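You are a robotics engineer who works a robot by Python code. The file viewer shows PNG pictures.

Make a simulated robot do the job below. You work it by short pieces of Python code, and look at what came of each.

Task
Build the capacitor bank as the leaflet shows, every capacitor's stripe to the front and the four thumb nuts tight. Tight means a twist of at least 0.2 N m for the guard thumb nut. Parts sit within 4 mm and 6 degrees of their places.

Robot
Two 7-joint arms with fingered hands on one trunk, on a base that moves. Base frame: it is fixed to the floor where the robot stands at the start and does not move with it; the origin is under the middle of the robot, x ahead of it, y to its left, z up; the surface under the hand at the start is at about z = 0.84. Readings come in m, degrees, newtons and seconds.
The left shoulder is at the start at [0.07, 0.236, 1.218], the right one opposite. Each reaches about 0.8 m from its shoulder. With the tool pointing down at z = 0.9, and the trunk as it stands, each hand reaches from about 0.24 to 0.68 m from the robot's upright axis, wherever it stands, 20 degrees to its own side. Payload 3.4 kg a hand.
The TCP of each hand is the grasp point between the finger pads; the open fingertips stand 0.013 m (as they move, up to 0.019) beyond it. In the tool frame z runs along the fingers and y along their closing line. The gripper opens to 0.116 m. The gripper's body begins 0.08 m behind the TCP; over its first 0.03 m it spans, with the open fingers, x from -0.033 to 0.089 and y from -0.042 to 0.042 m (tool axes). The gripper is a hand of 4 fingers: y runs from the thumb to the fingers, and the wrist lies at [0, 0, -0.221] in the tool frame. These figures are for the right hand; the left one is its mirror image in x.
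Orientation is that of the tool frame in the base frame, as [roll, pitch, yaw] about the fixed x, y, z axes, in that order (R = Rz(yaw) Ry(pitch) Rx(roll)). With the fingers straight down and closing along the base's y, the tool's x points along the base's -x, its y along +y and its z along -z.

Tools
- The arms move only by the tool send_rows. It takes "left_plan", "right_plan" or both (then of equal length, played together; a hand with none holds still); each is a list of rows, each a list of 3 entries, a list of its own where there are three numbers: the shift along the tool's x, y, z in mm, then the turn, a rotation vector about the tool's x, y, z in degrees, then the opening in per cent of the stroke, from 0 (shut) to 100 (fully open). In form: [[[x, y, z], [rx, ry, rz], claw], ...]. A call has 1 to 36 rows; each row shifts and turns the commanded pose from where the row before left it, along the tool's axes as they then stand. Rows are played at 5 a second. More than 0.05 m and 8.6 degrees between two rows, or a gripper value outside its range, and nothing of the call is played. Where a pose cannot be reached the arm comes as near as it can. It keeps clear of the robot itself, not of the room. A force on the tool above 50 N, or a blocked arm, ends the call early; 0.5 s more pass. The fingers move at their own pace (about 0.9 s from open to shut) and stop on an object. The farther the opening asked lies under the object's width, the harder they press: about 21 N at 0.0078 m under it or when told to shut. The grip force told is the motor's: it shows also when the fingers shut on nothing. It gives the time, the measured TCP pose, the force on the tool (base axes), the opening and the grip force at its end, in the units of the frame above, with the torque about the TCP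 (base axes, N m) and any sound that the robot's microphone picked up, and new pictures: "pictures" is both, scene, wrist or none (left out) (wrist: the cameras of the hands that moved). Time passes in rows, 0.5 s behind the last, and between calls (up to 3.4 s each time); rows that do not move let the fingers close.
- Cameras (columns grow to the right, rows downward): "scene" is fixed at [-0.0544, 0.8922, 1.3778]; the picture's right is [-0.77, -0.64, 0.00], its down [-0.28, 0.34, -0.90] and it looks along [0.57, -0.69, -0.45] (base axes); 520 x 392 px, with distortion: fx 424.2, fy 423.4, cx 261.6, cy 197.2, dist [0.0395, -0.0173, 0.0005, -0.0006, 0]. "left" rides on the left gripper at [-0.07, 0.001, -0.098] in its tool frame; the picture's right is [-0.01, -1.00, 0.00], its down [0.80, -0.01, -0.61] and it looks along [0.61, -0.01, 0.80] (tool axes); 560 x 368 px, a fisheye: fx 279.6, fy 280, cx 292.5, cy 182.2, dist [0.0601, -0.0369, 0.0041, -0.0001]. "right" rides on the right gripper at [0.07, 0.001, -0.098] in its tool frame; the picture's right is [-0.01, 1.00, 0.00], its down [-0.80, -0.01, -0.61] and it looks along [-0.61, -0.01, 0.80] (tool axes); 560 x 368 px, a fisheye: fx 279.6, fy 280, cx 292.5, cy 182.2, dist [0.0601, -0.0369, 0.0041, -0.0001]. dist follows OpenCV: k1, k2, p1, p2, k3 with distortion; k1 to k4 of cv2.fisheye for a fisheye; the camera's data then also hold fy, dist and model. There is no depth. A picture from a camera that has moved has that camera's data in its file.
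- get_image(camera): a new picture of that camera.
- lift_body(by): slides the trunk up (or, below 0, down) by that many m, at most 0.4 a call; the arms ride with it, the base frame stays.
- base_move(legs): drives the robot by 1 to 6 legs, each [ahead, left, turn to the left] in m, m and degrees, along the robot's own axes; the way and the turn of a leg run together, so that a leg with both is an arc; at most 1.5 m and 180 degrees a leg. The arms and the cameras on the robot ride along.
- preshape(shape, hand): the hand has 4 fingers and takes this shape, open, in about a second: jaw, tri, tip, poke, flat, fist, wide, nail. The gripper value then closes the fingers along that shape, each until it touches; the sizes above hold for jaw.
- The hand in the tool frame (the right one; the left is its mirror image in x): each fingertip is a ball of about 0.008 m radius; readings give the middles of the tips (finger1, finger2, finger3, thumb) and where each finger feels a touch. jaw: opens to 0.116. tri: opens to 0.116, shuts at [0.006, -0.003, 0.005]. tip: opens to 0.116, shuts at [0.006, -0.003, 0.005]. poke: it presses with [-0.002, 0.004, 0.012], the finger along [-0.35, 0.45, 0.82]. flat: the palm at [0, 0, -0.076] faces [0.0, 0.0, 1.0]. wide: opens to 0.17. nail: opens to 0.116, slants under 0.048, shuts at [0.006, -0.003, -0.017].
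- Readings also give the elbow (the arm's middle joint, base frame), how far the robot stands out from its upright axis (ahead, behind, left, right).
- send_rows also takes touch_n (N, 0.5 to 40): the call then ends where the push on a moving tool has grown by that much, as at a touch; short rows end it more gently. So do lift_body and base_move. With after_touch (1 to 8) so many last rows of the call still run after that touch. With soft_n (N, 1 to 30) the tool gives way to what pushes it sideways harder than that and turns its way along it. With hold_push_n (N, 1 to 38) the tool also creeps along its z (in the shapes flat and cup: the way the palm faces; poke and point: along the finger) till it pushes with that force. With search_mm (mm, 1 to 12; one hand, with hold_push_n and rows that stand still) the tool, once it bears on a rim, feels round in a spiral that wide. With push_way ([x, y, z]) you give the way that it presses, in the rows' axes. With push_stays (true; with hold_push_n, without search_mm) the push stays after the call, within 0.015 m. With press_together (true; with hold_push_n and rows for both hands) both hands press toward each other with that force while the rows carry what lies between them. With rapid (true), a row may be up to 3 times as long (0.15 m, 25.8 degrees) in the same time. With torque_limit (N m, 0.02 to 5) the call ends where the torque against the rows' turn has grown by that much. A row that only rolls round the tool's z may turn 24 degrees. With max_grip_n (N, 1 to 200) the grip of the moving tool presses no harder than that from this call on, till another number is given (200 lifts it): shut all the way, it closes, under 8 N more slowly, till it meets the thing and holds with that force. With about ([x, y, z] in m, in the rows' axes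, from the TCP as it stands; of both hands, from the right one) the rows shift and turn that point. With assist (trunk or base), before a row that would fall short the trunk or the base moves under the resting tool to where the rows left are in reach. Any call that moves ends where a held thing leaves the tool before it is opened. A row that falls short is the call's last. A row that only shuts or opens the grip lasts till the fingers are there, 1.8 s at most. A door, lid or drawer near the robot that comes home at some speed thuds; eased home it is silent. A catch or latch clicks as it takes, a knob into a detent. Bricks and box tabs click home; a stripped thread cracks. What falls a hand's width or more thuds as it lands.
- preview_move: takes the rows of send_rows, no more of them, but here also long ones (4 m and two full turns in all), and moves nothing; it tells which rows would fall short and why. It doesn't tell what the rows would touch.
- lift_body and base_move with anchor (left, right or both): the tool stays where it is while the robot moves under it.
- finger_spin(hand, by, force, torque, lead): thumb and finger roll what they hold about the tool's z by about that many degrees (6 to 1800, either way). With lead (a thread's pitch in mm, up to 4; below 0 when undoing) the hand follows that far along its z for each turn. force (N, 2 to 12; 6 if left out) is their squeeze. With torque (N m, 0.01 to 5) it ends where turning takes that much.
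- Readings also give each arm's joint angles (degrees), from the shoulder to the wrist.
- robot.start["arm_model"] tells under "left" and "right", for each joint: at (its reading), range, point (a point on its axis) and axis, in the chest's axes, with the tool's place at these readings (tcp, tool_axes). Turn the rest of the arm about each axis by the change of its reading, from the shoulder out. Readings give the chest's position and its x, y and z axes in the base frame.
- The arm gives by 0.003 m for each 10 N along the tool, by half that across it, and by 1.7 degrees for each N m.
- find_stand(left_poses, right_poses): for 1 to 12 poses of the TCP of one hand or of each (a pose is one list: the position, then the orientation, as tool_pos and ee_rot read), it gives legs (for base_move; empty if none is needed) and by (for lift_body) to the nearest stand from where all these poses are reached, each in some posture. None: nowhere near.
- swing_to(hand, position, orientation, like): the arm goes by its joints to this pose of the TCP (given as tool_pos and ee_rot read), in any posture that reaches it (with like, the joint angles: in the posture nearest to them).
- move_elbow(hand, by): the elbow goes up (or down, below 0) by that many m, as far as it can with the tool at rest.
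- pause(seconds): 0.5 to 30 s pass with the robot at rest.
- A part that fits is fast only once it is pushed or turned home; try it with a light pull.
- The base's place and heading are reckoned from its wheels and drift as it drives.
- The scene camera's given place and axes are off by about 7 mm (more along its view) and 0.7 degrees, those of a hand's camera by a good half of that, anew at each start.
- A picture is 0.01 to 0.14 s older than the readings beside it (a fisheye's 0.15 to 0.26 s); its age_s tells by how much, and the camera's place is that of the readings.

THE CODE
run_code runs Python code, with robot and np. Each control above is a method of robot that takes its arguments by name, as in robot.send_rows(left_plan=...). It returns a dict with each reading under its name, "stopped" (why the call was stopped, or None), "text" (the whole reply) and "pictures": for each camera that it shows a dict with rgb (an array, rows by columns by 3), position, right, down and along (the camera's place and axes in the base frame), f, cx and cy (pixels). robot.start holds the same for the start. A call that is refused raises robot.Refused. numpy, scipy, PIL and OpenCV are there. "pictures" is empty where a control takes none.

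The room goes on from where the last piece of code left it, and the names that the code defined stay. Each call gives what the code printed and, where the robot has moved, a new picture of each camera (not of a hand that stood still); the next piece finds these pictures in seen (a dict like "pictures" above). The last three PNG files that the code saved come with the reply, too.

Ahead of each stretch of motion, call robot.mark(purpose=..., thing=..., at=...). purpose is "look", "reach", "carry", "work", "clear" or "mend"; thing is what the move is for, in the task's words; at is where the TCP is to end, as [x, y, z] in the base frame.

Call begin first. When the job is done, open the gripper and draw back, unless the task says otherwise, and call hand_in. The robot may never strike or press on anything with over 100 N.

Request:
begin()

```text
The code runs in /workdir/runs/start0.
t: 0.0
left_tool_pos: [0.4223, 0.4115, 1.1349]
left_ee_rot: [-179.9, -0.2, -180.0]
left_ft_force: [0.9, -0.3, -0.1]
left_wrist_torque: [-0.01, 0.0, 0.04]
left_grip_width: 0.1159
left_grip_force: 0.0
left_shape: jaw
left_fingertips: [[-0.0198, 0.0655, 0.005], [0.019, 0.0657, 0.0046], [0.0192, -0.0662, 0.0048], [-0.0187, -0.0664, 0.0052]]
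left_joint angles: [-7.0, 126.1, 7.7, 100.3, -54.8, 83.1, -77.1]
left_elbow: [0.118, 0.4548, 1.3767]
right_tool_pos: [0.4651, -0.019, 1.1498]
right_ee_rot: [-179.9, 0.1, 180.0]
right_ft_force: [-0.2, 0.1, -0.2]
right_wrist_torque: [0.0, 0.0, 0.0]
right_grip_width: 0.116
right_grip_force: 0.0
right_shape: jaw
right_fingertips: [[0.0183, 0.065, 0.0048], [-0.0189, 0.0656, 0.005], [-0.019, -0.066, 0.0046], [0.0195, -0.0662, 0.0053]]
right_joint angles: [92.7, 12.4, -65.4, 82.1, 89.0, -115.3, -20.0]
right_elbow: [0.3407, -0.2692, 1.2443]
trunk travel left (down, up): [-0.725, 0.215]
robot x, y, heading: [0.0007, 0.0002, -0.2]
stands out: [0.518, 0.263, 0.528, 0.34]
chest position: [0.0036, 0.0015, 1.2192]
chest axes: [[1.0, 0.0, -0.0026], [0.0, 1.0, -0.0013], [0.0026, 0.0013, 1.0]]
at 0 s; pictures: scene, right, left
```

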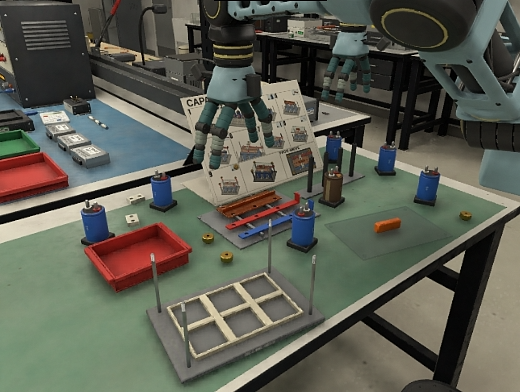

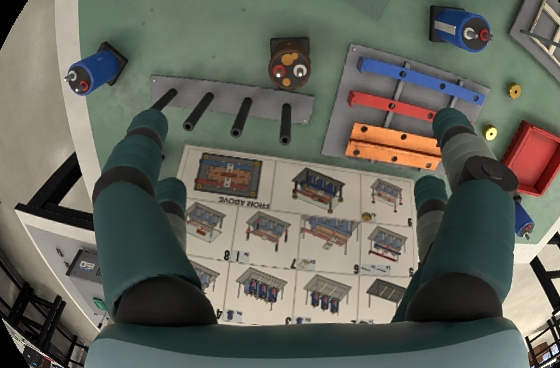

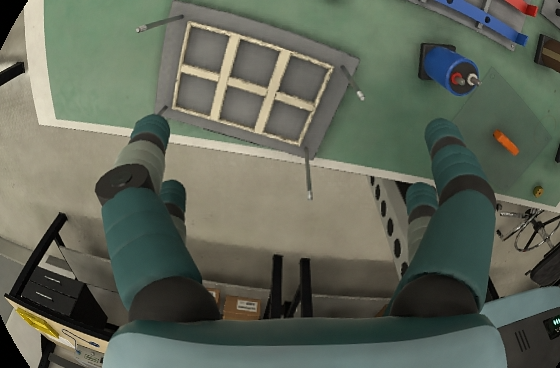

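```python
import numpy as np, cv2
from PIL import Image
print(robot.start.keys())
P=robot.start['pictures']
for k,v in P.items():
    print(k,{a:(b if a!='rgb' else b.shape) for a,b in v.items()})
def up(img,name,box=None,s=3):
    if box is not None:
        x0,y0,x1,y1=box; img=img[y0:y1,x0:x1]
    Image.fromarray(cv2.resize(img,None,fx=s,fy=s,interpolation=cv2.INTER_CUBIC)).save(name)
up(P['scene']['rgb'],'a.png',s=3)
up(P['right']['rgb'],'b.png',s=3)
up(P['left']['rgb'],'c.png',s=3)
print(robot.start['arm_model'])
```

```text
dict_keys(['stopped', 'text', 't', 'left_tool_pos', 'left_ee_rot', 'left_ft_force', 'left_wrist_torque', 'left_grip_width', 'left_grip_force', 'left_shape', 'left_fingertips', 'left_joint angles', 'left_elbow', 'right_tool_pos', 'right_ee_rot', 'right_ft_force', 'right_wrist_torque', 'right_grip_width', 'right_grip_force', 'right_shape', 'right_fingertips', 'right_joint angles', 'right_elbow', 'trunk travel left (down, up)', 'robot x, y, heading', 'stands out', 'chest position', 'chest axes', 'pictures', 'arm_model'])
scene {'position': array([-0.0544,  0.8922,  1.3778]), 'right': array([-0.7717, -0.636 ,  0.    ]), 'down': array([-0.2837,  0.3443, -0.895 ]), 'along': array([ 0.5692, -0.6906, -0.4462]), 'f': 424.2, 'cx': 261.6, 'cy': 197.2, 'fy': 423.4, 'dist': array([ 0.0395, -0.0173,  0.0005, -0.0006,  0.    ]), 'model': 'radial', 'age_s': 0.054, 'rgb': (392, 520, 3)}
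right {'position': array([ 0.398 , -0.0208,  1.2468]), 'right': array([ 9.1e-03,  1.0e+00, -1.0e-04]), 'down': array([ 0.7951, -0.0073,  0.6065]), 'along': array([ 0.6064, -0.0056, -0.7951]), 'f': 279.6, 'cx': 292.5, 'cy': 182.2, 'fy': 280.0, 'dist': array([ 0.0601, -0.0369,  0.0041, -0.0001]), 'model': 'fisheye', 'age_s': 0.186, 'rgb': (368, 560, 3)}
left {'position': array([0.4933, 0.4124, 1.2324]), 'right': array([ 0.0098, -1.    , -0.    ]), 'down': array([-0.7936, -0.0078,  0.6085]), 'along': array([-0.6084, -0.0059, -0.7936]), 'f': 279.6, 'cx': 292.5, 'cy': 182.2, 'fy': 280.0, 'dist': array([ 0.0601, -0.0369,  0.0041, -0.0001]), 'model': 'fisheye', 'age_s': 0.233, 'rgb': (368, 560, 3)}
{'left': {'at': [-7.02, 126.09, 7.65, 100.34, -54.83, 83.08, -77.05], 'range': [[-66.0, 170.0], [-23.0, 147.0], [-147.0, 147.0], [2.0, 144.0], [-164.0, 164.0], [-115.0, 115.0], [-172.0, 172.0]], 'point': [[0.0668, 0.1676, 0.0005], [0.0668, 0.2345, 0.0006], [0.0726, 0.3007, 0.0486], [0.1146, 0.4531, 0.1605], [0.2158, 0.4539, 0.1656], [0.4156, 0.408, 0.1415], [0.4158, 0.4081, 0.0865]], 'axis': [[0.0, -1.0, -0.0013], [0.9928, 0.0002, -0.1196], [-0.0704, -0.8074, -0.5858], [0.0364, 0.5848, -0.8104], [-0.968, 0.222, 0.1167], [0.2239, 0.9746, 0.0026], [-0.0044, -0.0017, 1.0]], 'slides': [False, False, False, False, False, False, False], 'tcp': [0.4165, 0.4084, -0.0799], 'tool_axes': [[-1.0, -0.0002, -0.0044], [-0.0002, 1.0, 0.0017], [0.0044, 0.0017, -1.0]]}, 'right': {'at': [92.67, 12.45, -65.37, 82.08, 89.0, -115.26, -20.04], 'range': [[-66.0, 170.0], [-23.0, 147.0], [-147.0, 147.0], [2.0, 144.0], [-164.0, 164.0], [-115.0, 115.0], [-172.0, 172.0]], 'point': [[0.0668, -0.1708, 0.0], [0.0668, -0.2377, 0.0], [0.1468, -0.2554, 0.0039], [0.3386, -0.2712, 0.0253], [0.3955, -0.1984, 0.0667], [0.459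, -0.0232, 0.1553], [0.4593, -0.0231, 0.1003]], 'axis': [[0.0, -1.0, -0.0013], [0.0492, 0.0013, -0.9988], [0.9753, -0.2156, 0.0478], [-0.1345, -0.4082, 0.9029], [0.308, 0.8489, 0.4296], [0.9394, -0.3429, 0.0041], [0.005, 0.0016, -1.0]], 'slides': [False, False, False, False, False, False, False], 'tcp': [0.4601, -0.0229, -0.0661], 'tool_axes': [[-1.0, 0.0003, -0.005], [0.0002, 1.0, 0.0016], [0.005, 0.0016, -1.0]]}}
at 0 s; pictures: a.png, b.png, c.png
```

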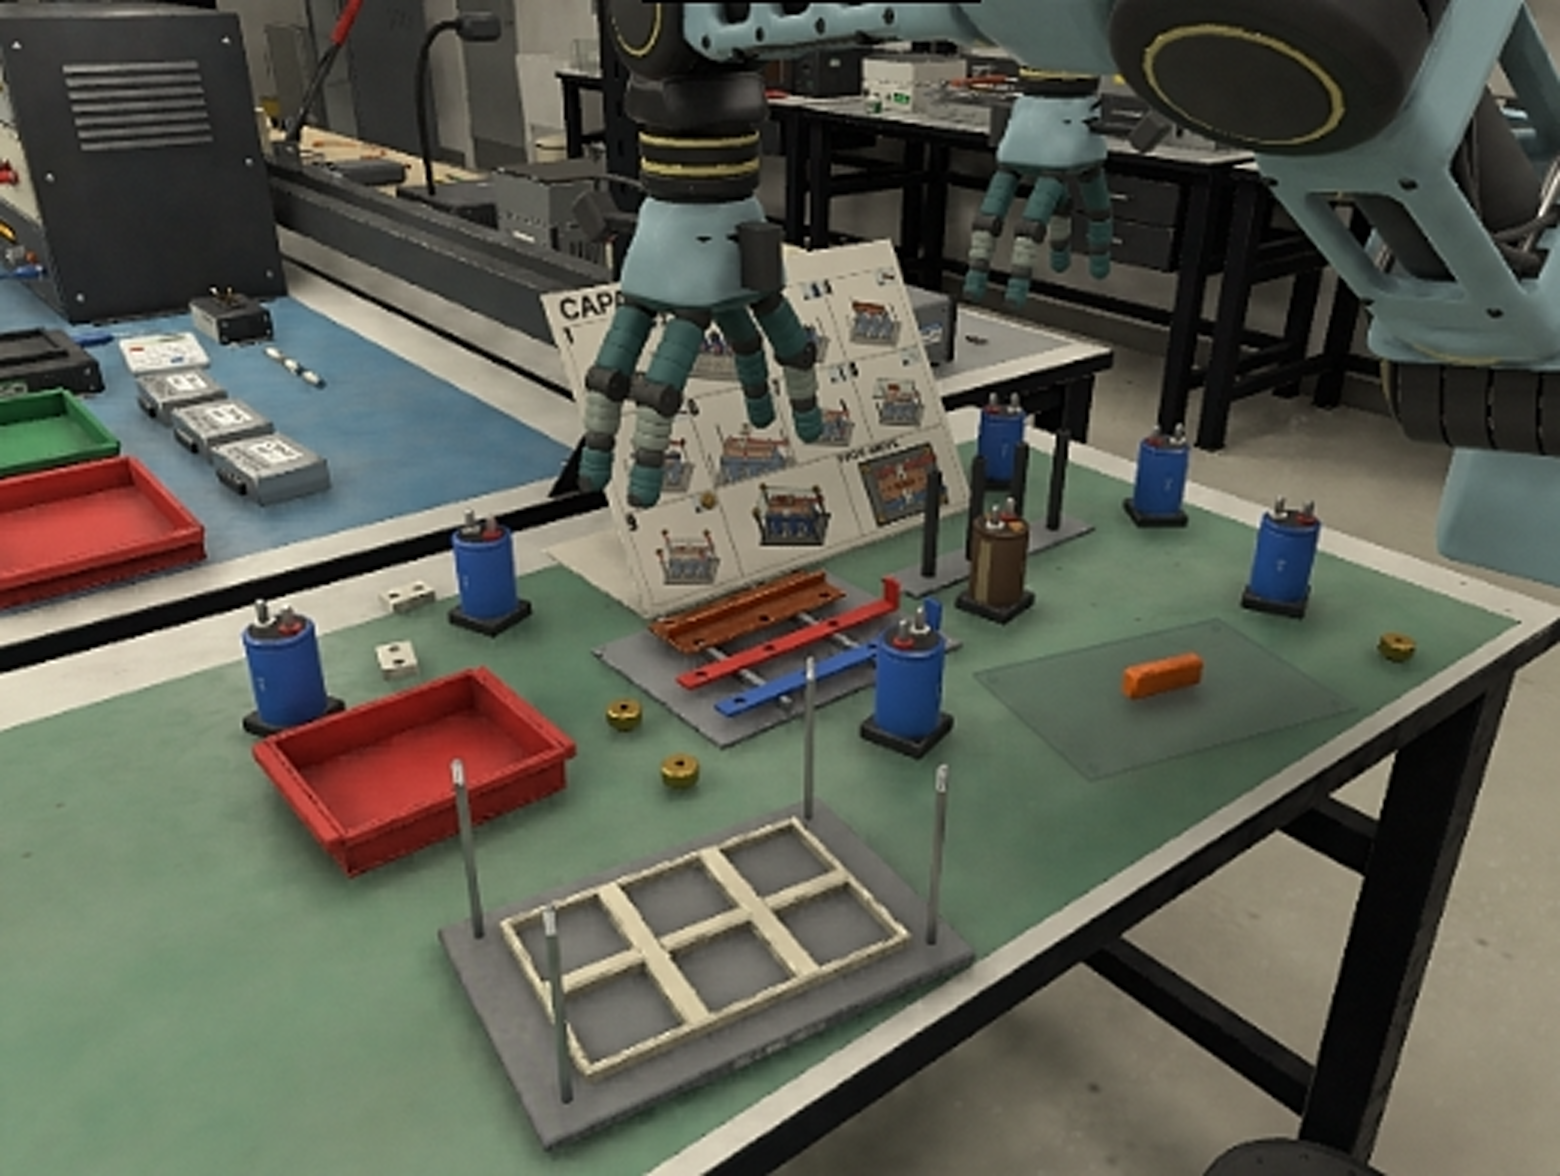

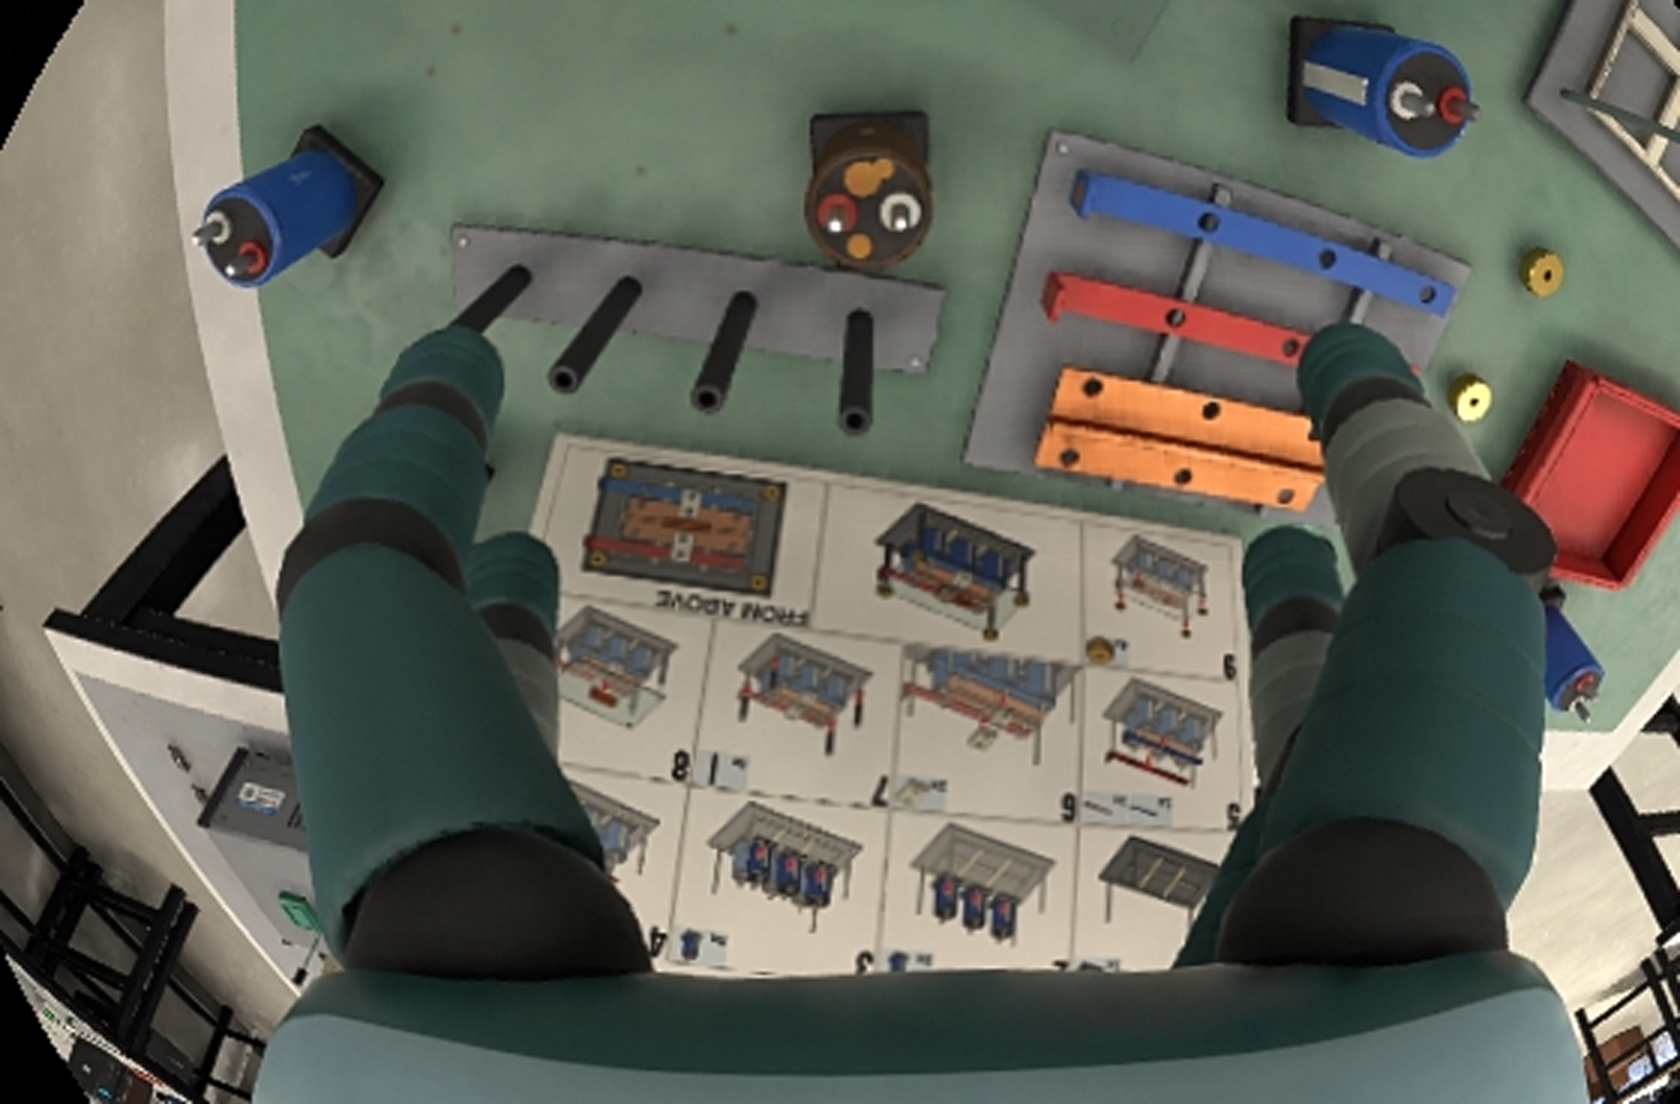

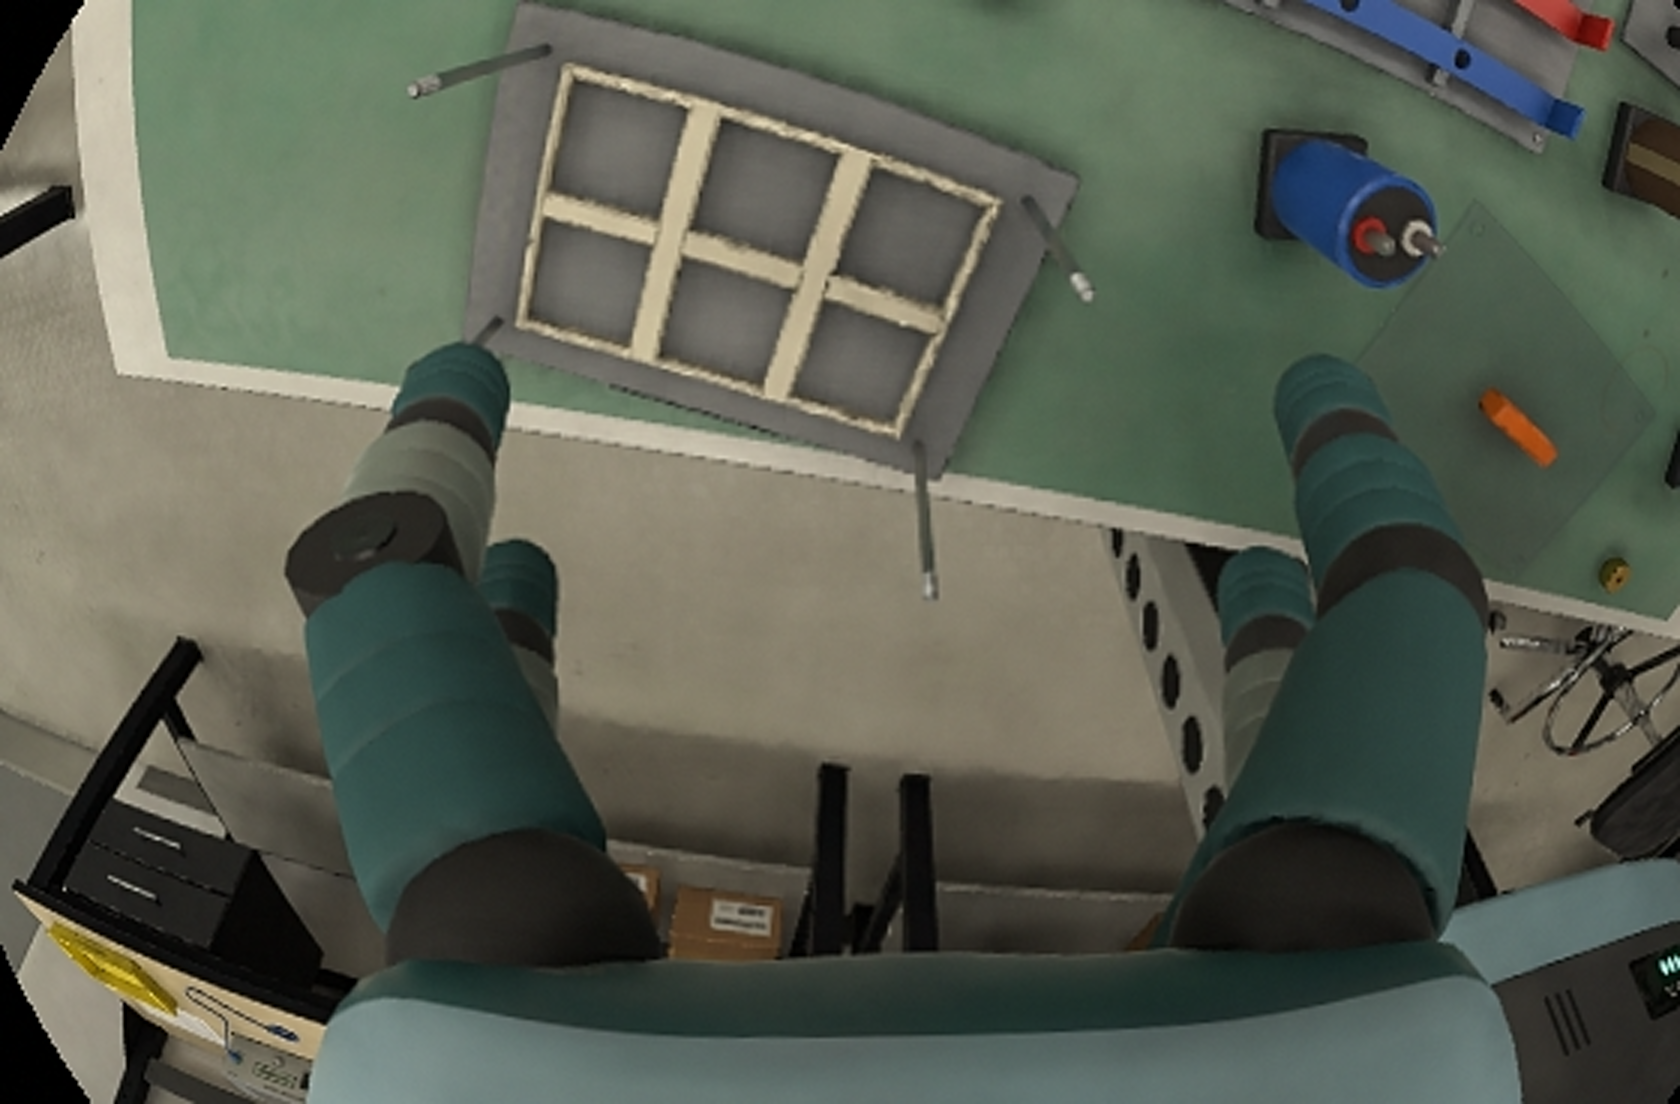

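```python
from scipy.spatial.transform import Rotation as Rot
def camR(c): return np.stack([c['right'],c['down'],c['along']],1)
def proj(c,X):
    X=np.asarray(X,float); sh=X.shape[:-1]; X=X.reshape(-1,3)
    p=(X-c['position'])@camR(c); d=c['dist']
    if c['model']=='fisheye':
        r=np.hypot(p[:,0],p[:,1]); th=np.arctan2(r,p[:,2])
        td=th*(1+d[0]*th**2+d[1]*th**4+d[2]*th**6+d[3]*th**8)
        s=td/np.maximum(r,1e-12); x=p[:,0]*s; y=p[:,1]*s
    else:
        a=p[:,0]/p[:,2]; b=p[:,1]/p[:,2]; r2=a*a+b*b
        k=1+d[0]*r2+d[1]*r2**2+d[4]*r2**3
        x=a*k+2*d[2]*a*b+d[3]*(r2+2*a*a); y=b*k+d[2]*(r2+2*b*b)+2*d[3]*a*b
    return np.stack([c['f']*x+c['cx'],c['fy']*y+c['cy']],-1).reshape(sh+(2,))
def ray(c,uv):
    uv=np.asarray(uv,float); x=(uv[0]-c['cx'])/c['f']; y=(uv[1]-c['cy'])/c['fy']; d=c['dist']
    if c['model']=='fisheye':
        td=np.hypot(x,y); th=td
        for i in range(30):
            th=th-(th*(1+d[0]*th**2+d[1]*th**4+d[2]*th**6+d[3]*th**8)-td)/(1+3*d[0]*th**2+5*d[1]*th**4+7*d[2]*th**6+9*d[3]*th**8)
        v=np.array([np.sin(th)*x/max(td,1e-12),np.sin(th)*y/max(td,1e-12),np.cos(th)])
    else:
        K=np.array([[c['f'],0,c['cx']],[0,c['fy'],c['cy']],[0,0,1]])
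        p=cv2.undistortPoints(uv.reshape(1,1,2),K,np.array(d))[0,0]; v=np.array([p[0],p[1],1]); v/=np.linalg.norm(v)
    v=camR(c)@v
    return v/np.linalg.norm(v)
def onz(c,uv,z):
    v=ray(c,uv); return c['position']+v*(z-c['position'][2])/v[2]
def tri(*obs):
    A=np.zeros((3,3)); b=np.zeros(3)
    for c,uv in obs:
        v=ray(c,uv); M=np.eye(3)-np.outer(v,v); A+=M; b+=M@c['position']
    X=np.linalg.solve(A,b)
    return X.round(4),[np.round(proj(c,X)-np.array(uv),1).tolist() for c,uv in obs]
def warp(c,o,ex,ey,w,h,interp=cv2.INTER_CUBIC):
    j,i=np.meshgrid(np.arange(w),np.arange(h))
    X=np.asarray(o)+j[...,None]*np.asarray(ex)+i[...,None]*np.asarray(ey)
    uv=proj(c,X).astype(np.float32)
    return cv2.remap(c['rgb'],uv[...,0],uv[...,1],interp)
def U(p,s=3): return (np.array(p,float)+0.5)/s-0.5
S0,R0,L0=P['scene'],P['right'],P['left']
# leaflet corners
print('leaflet BR',tri((S0,U((968,510))),(R0,U((557,434)))))
print('leaflet BL',tri((S0,U((645,617))),(R0,U((1241,537)))))
print('nut1',tri((S0,U((679,764))),(R0,U((1546,274)))))
print('nut2',tri((S0,U((624,708))),(R0,U((1474,401)))))
print('rod',tri((S0,U((941,768))),(L0,U((930,594)))))
print('rod',tri((S0,U((810,660))),(L0,U((1087,296)))))
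print('rod',tri((S0,U((457,763))),(L0,U((413,91)))))
print('rodbase',tri((S0,U((931,942))),(L0,U((919,443)))))
print('rodbase',tri((S0,U((808,816))),(L0,U((1026,200)))))
print('rodbase',tri((S0,U((479,936))),(L0,U((549,48)))))
print('rodbase',tri((S0,U((566,1100))),(L0,U((500,320)))))
print('trayc',tri((S0,U((725,746))),(R0,U((1470,265)))))
```

```text
leaflet BR (array([ 0.6087, -0.2066,  0.8489]), [[-2.9, -1.2], [-2.5, -5.4]])
leaflet BL (array([0.6856, 0.1965, 0.8546]), [[-1.2, -1.1], [-0.6, -2.3]])
nut1 (array([0.4961, 0.352 , 0.8608]), [[-2.0, -1.4], [-0.9, -3.1]])
nut2 (array([0.5798, 0.3251, 0.8628]), [[-1.7, -1.5], [-0.8, -2.9]])
rod (array([0.2601, 0.3835, 0.9682]), [[-3.6, 2.3], [3.9, 4.0]])
rod (array([0.3925, 0.3359, 0.9697]), [[-3.5, 1.8], [5.3, 5.2]])
rod (array([0.4706, 0.5527, 0.9757]), [[-3.5, -0.7], [4.9, 3.0]])
rodbase (array([0.2601, 0.3831, 0.8432]), [[-3.6, 1.7], [3.2, 3.0]])
rodbase (array([0.3937, 0.337 , 0.8471]), [[-3.9, 1.4], [4.4, 4.2]])
rodbase (array([0.4716, 0.5529, 0.8501]), [[-3.2, -0.3], [3.3, 2.3]])
rodbase (array([0.3396, 0.6009, 0.8473]), [[-3.5, 0.2], [2.8, 1.8]])
trayc (array([0.4999, 0.3011, 0.8498]), [[-2.7, -1.8], [-1.3, -4.2]])
at 0 s; pictures: none, as the robot has not moved
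```

```python
def avg(cam,n=6):
    ims=[robot.get_image(camera=cam)['pictures'][cam] for _ in range(n)]
    c=dict(ims[-1]); c['rgb']=np.mean([i['rgb'].astype(np.float32) for i in ims],0).round().astype(np.uint8)
    return c
R0a=avg('right',8); S0a=avg('scene',8); L0a=avg('left',8)
BR=onz(R0,U((557,434)),0.845); BL=onz(R0,U((1241,537)),0.845)
print(BR,BL,np.linalg.norm(BR-BL))
ex=(BR-BL)/np.linalg.norm(BR-BL); n=np.cross([0,0,1],ex); print(n)
# top-left corner by scene ray
BLs=onz(S0,U((645,617)),0.845); BRs=onz(S0,U((968,510)),0.845); print(BLs,BRs)
v=ray(S0,U((541,295))); t=(BLs-S0['position'])@ex/(v@ex); TL=S0['position']+t*v; print(TL, TL-BLs)
upv=(TL-BLs); H=np.linalg.norm(upv); upv/=H
s=0.0003
im=warp(R0a,BL+upv*H*0.9-ex*0.01,ex*s,-upv*s,1450,int(H*0.92/s),cv2.INTER_LANCZOS4)
Image.fromarray(im).save('a.png')
im=warp(S0a,BLs+upv*H*1.02-ex*0.01,ex*s,-upv*s,1450,int(H*1.05/s),cv2.INTER_LANCZOS4)
Image.fromarray(im).save('b.png')
```

```text
[ 0.62145041 -0.2061756   0.845     ] [0.69812026 0.20465001 0.845     ] 0.4179185952895256
[ 0.98302784 -0.18345642  0.        ]
[0.6919213  0.18658142 0.845     ] [ 0.60086876 -0.2117328   0.845     ]
[0.8277094  0.16124013 1.11070645] [ 0.1357881  -0.0253413   0.26570645]
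at 0 s; pictures: a.png, b.png
```

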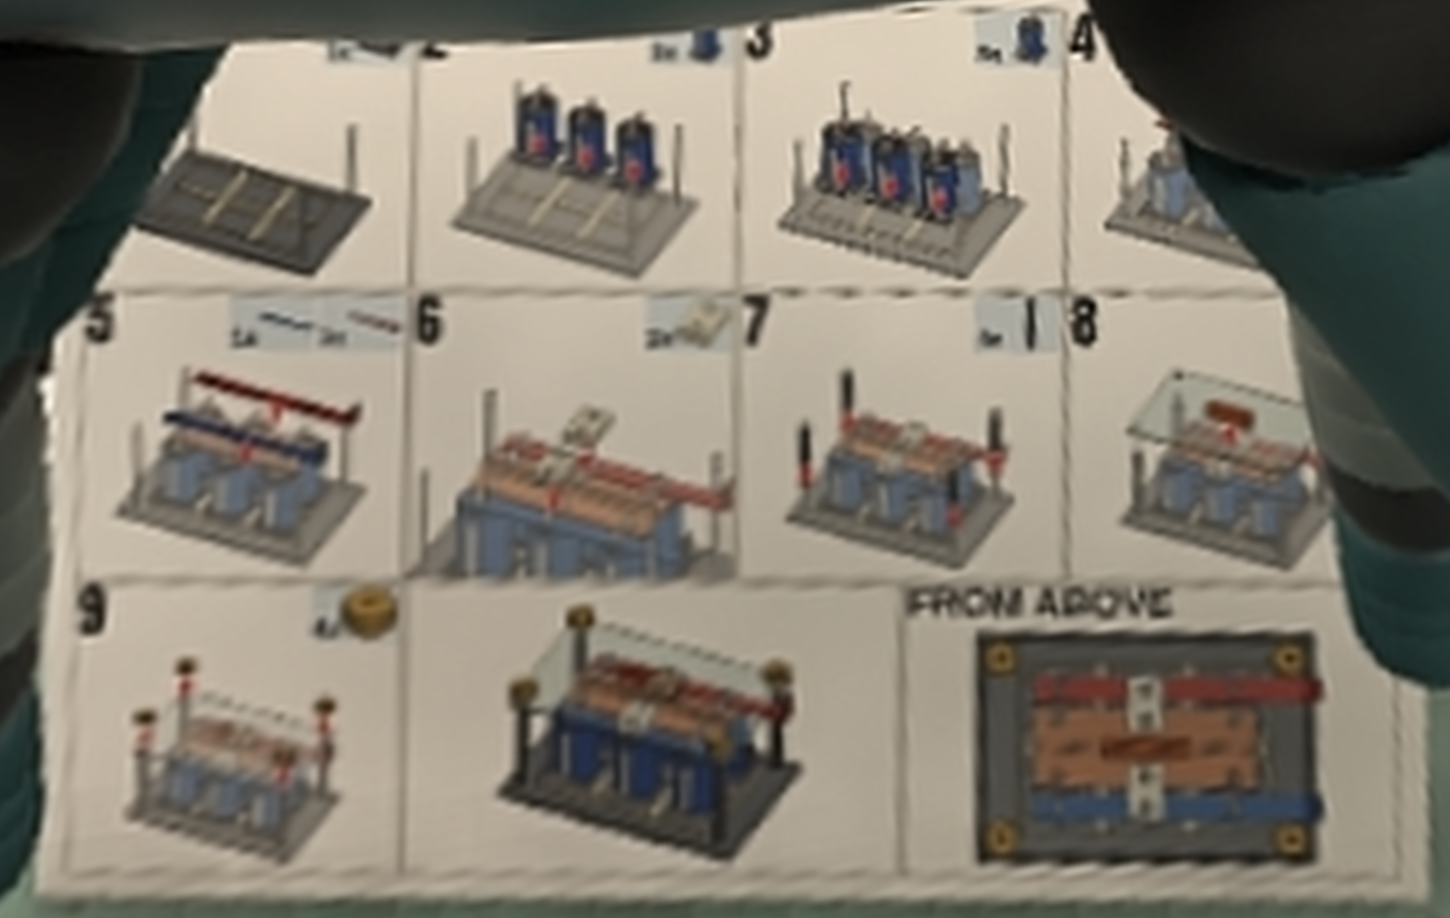

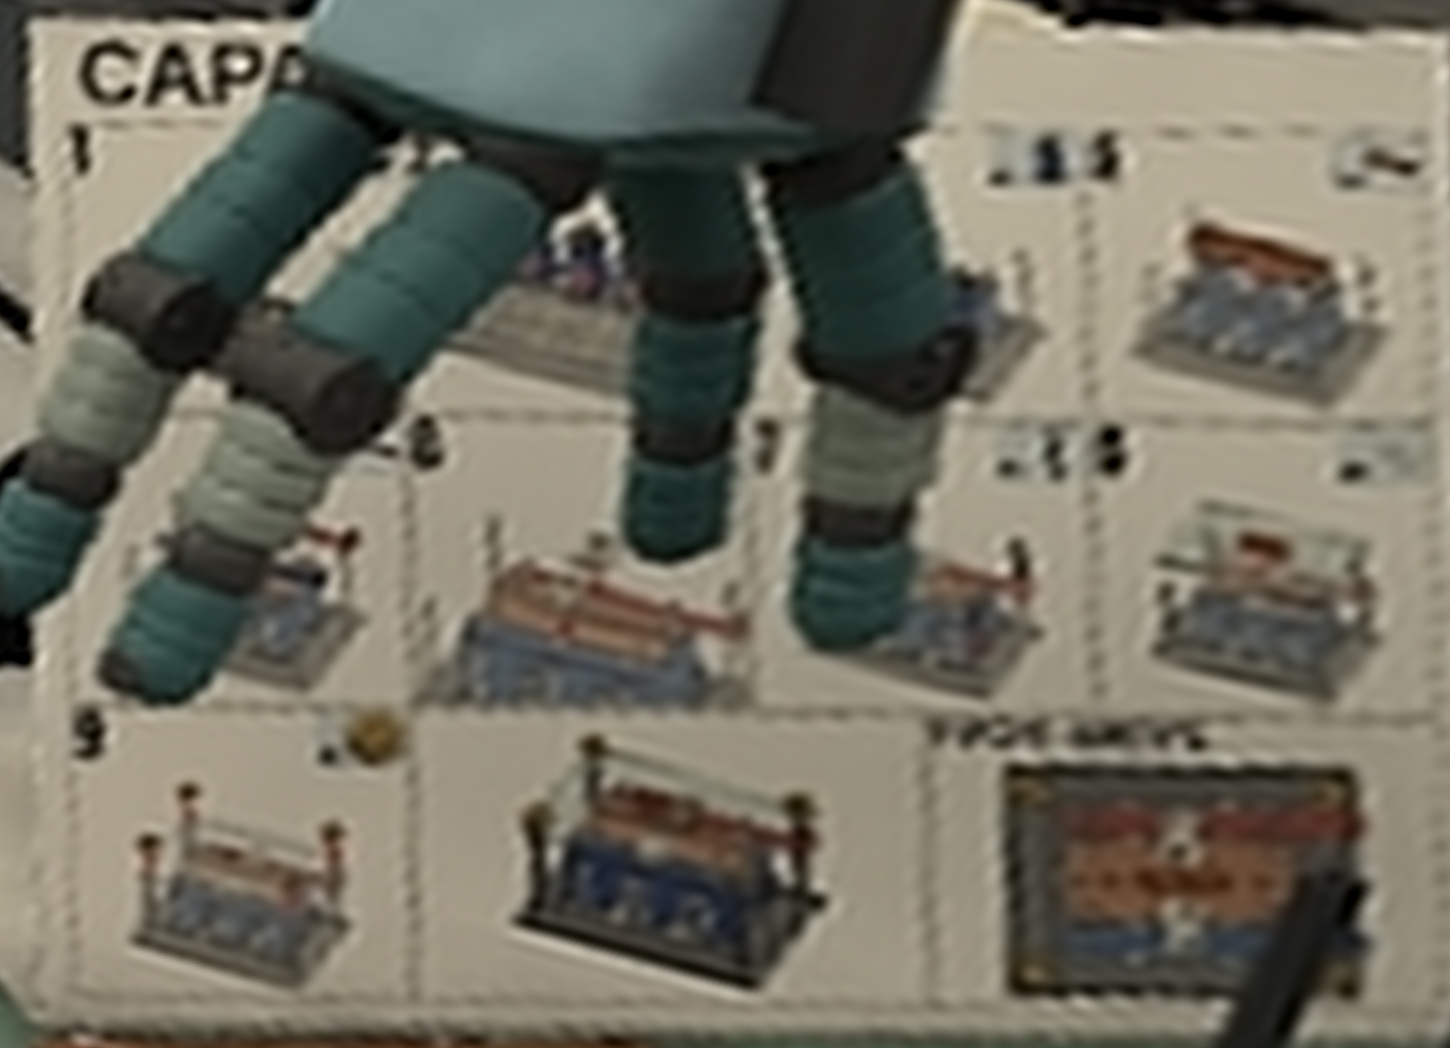

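```python
def ortho(c,z,x0,x1,y0,y1,s=0.001,grid=0.05,name=None):
    # picture: up = +x, left = +y
    w=int((y1-y0)/s); h=int((x1-x0)/s)
    im=warp(c,[x1,y1,z],[0,-s,0],[-s,0,0],w,h).copy()
    if grid:
        for x in np.arange(np.ceil(x0/grid)*grid,x1,grid):
            r=int(round((x1-x)/s)); cv2.line(im,(0,r),(12,r),(255,255,0),1); cv2.putText(im,'%.3f'%x,(14,r+4),0,0.4,(255,255,0),1)
            for y in np.arange(np.ceil(y0/grid)*grid,y1,grid):
                q=int(round((y1-y)/s)); cv2.drawMarker(im,(q,r),(255,255,0),cv2.MARKER_CROSS,5,1)
        for y in np.arange(np.ceil(y0/grid)*grid,y1,grid):
            q=int(round((y1-y)/s)); cv2.putText(im,'%.3f'%y,(q-16,12),0,0.4,(255,255,0),1)
    if name: Image.fromarray(im).save(name)
    return im
ortho(S0a,0.84,0.05,0.95,-0.55,0.85,0.0009,0.1,'a.png')
ortho(R0a,0.84,0.05,0.95,-0.55,0.85,0.0009,0.1,'b.png')
ortho(L0a,0.84,0.05,0.95,-0.55,0.85,0.0009,0.1,'c.png')
```

```text
at 0 s; pictures: a.png, b.png, c.png
```

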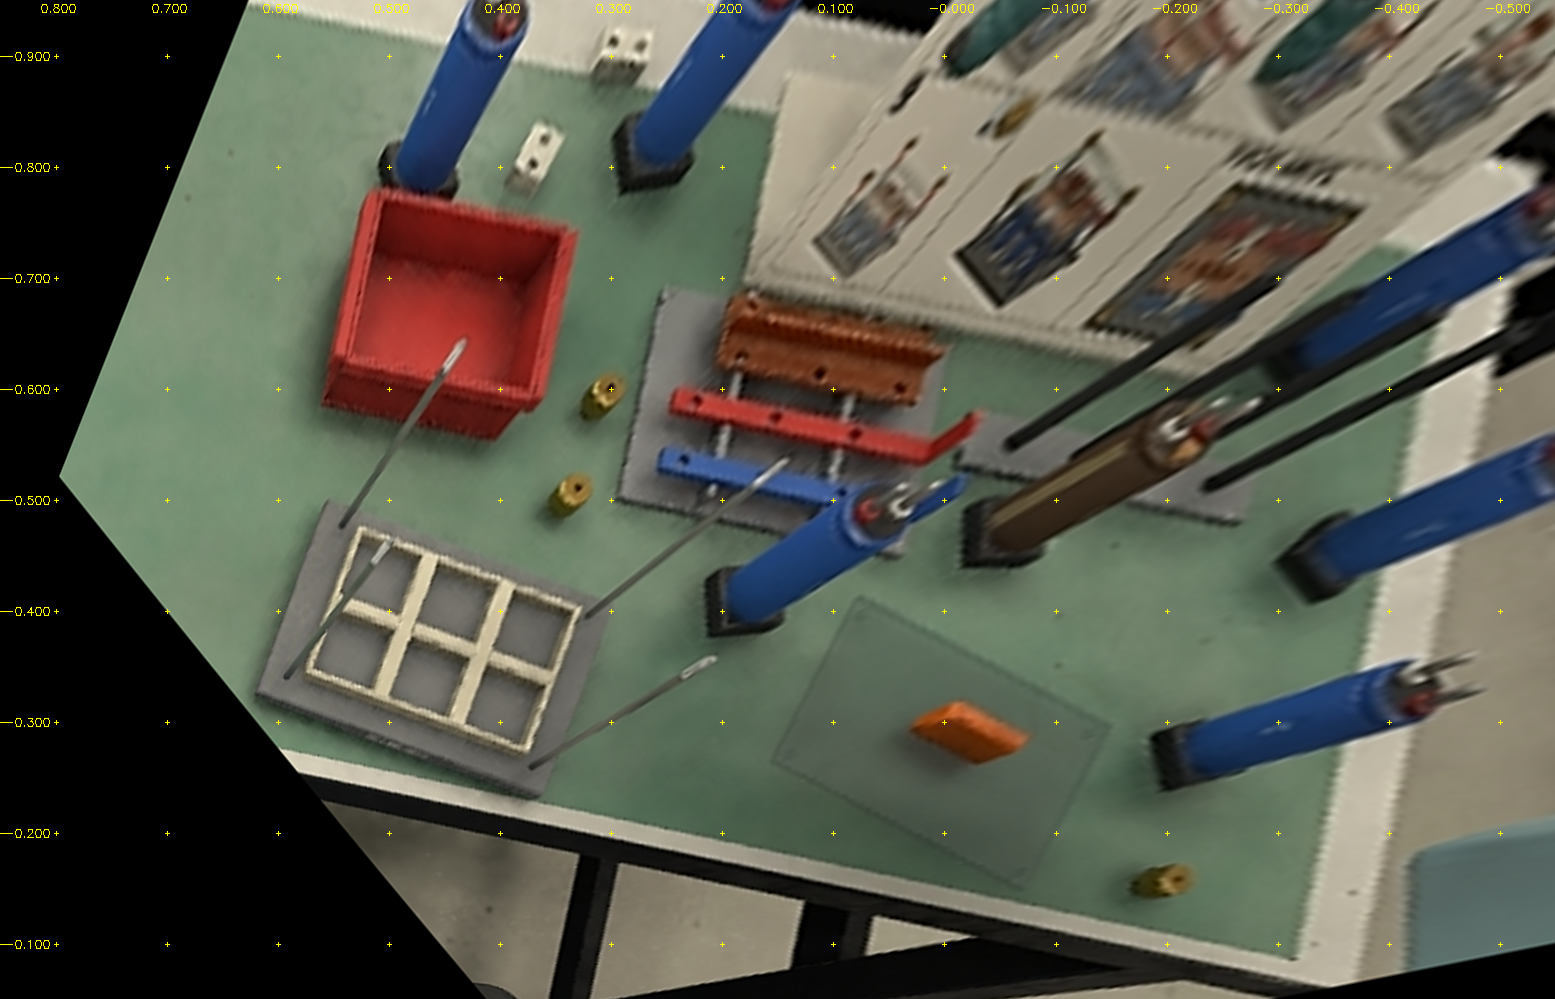

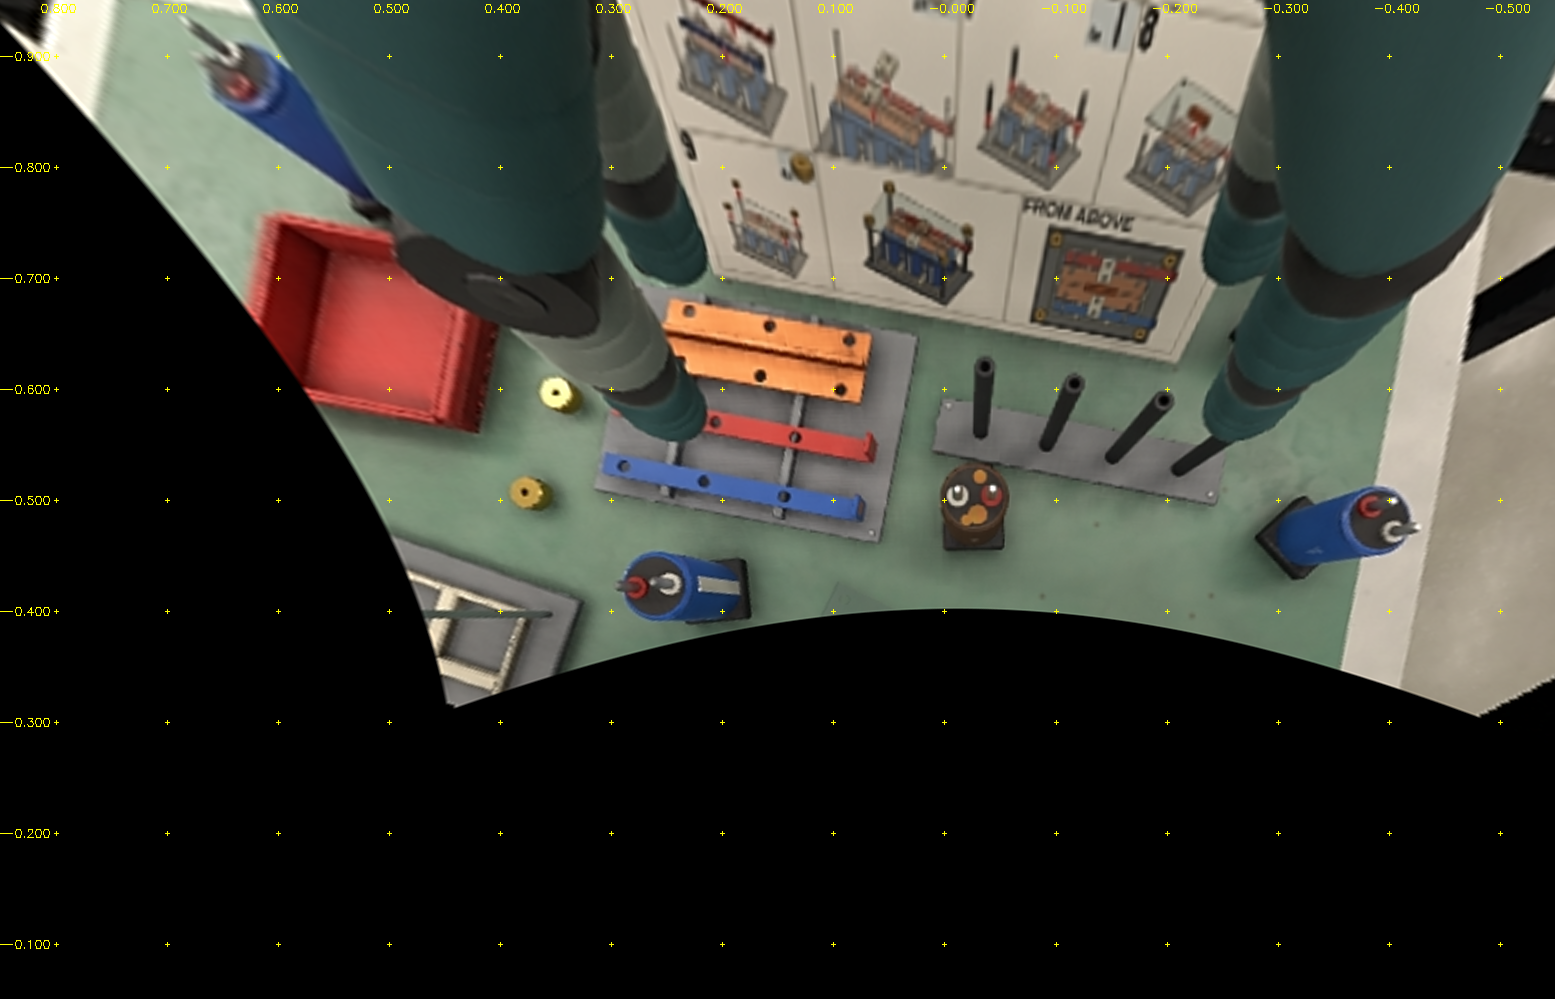

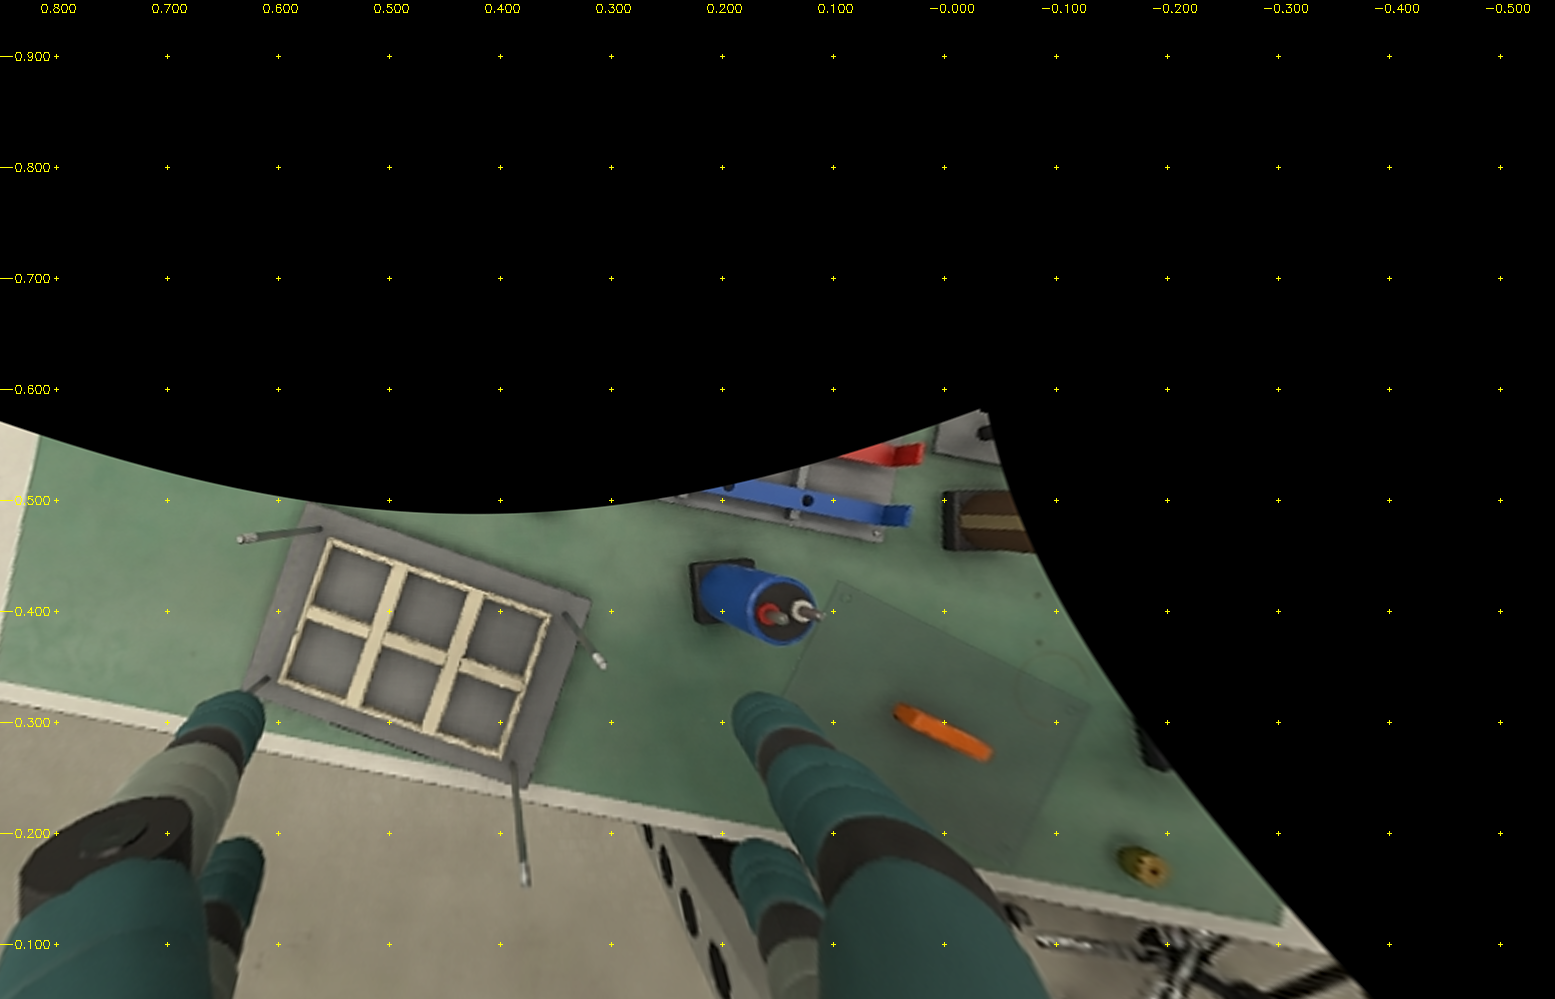

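```python
import time
def t(*a,**k):
    try:
        r=robot.find_stand(**k); print(a,r['text'])
    except Exception as e: print(a,'ERR',e)
t('res far L',left_poses=[[0.885,0.30,0.85,180,0,0]])
t('res far R',right_poses=[[0.885,0.30,0.85,180,0,180]])
t('capF L',left_poses=[[0.785,0.48,0.91,180,0,0]])
t('capF+base L',left_poses=[[0.785,0.48,0.91,180,0,0],[0.4,0.5,0.92,180,0,-20]])
t('capD R',right_poses=[[0.63,-0.29,0.91,180,0,180]])
t('capD+base R',right_poses=[[0.63,-0.29,0.91,180,0,180],[0.37,0.42,0.92,180,0,160]])
up(S0a['rgb'],'a.png',(130,240,340,392),7)
up(S0a['rgb'],'b.png',(290,110,520,260),7)
up(S0a['rgb'],'c.png',(60,150,290,300),7)
```

```text
('res far L',) legs: [[0.15, 0.375, 0.0], [0.0, 0.0, -60.0]]
by: 0.0
('res far R',) legs: None
by: None
('capF L',) legs: [[0.225, 0.225, 0.0], [0.0, 0.0, -15.0]]
by: 0.0
('capF+base L',) legs: [[0.15, 0.075, 0.0], [0.0, 0.0, -30.0]]
by: -0.1
('capD R',) legs: [[0.15, 0.0, 0.0]]
by: 0.0
('capD+base R',) legs: [[0.075, 0.15, 0.0], [0.0, 0.0, 30.0]]
by: -0.1
at 0 s; pictures: scene, a.png, b.png, c.png
```

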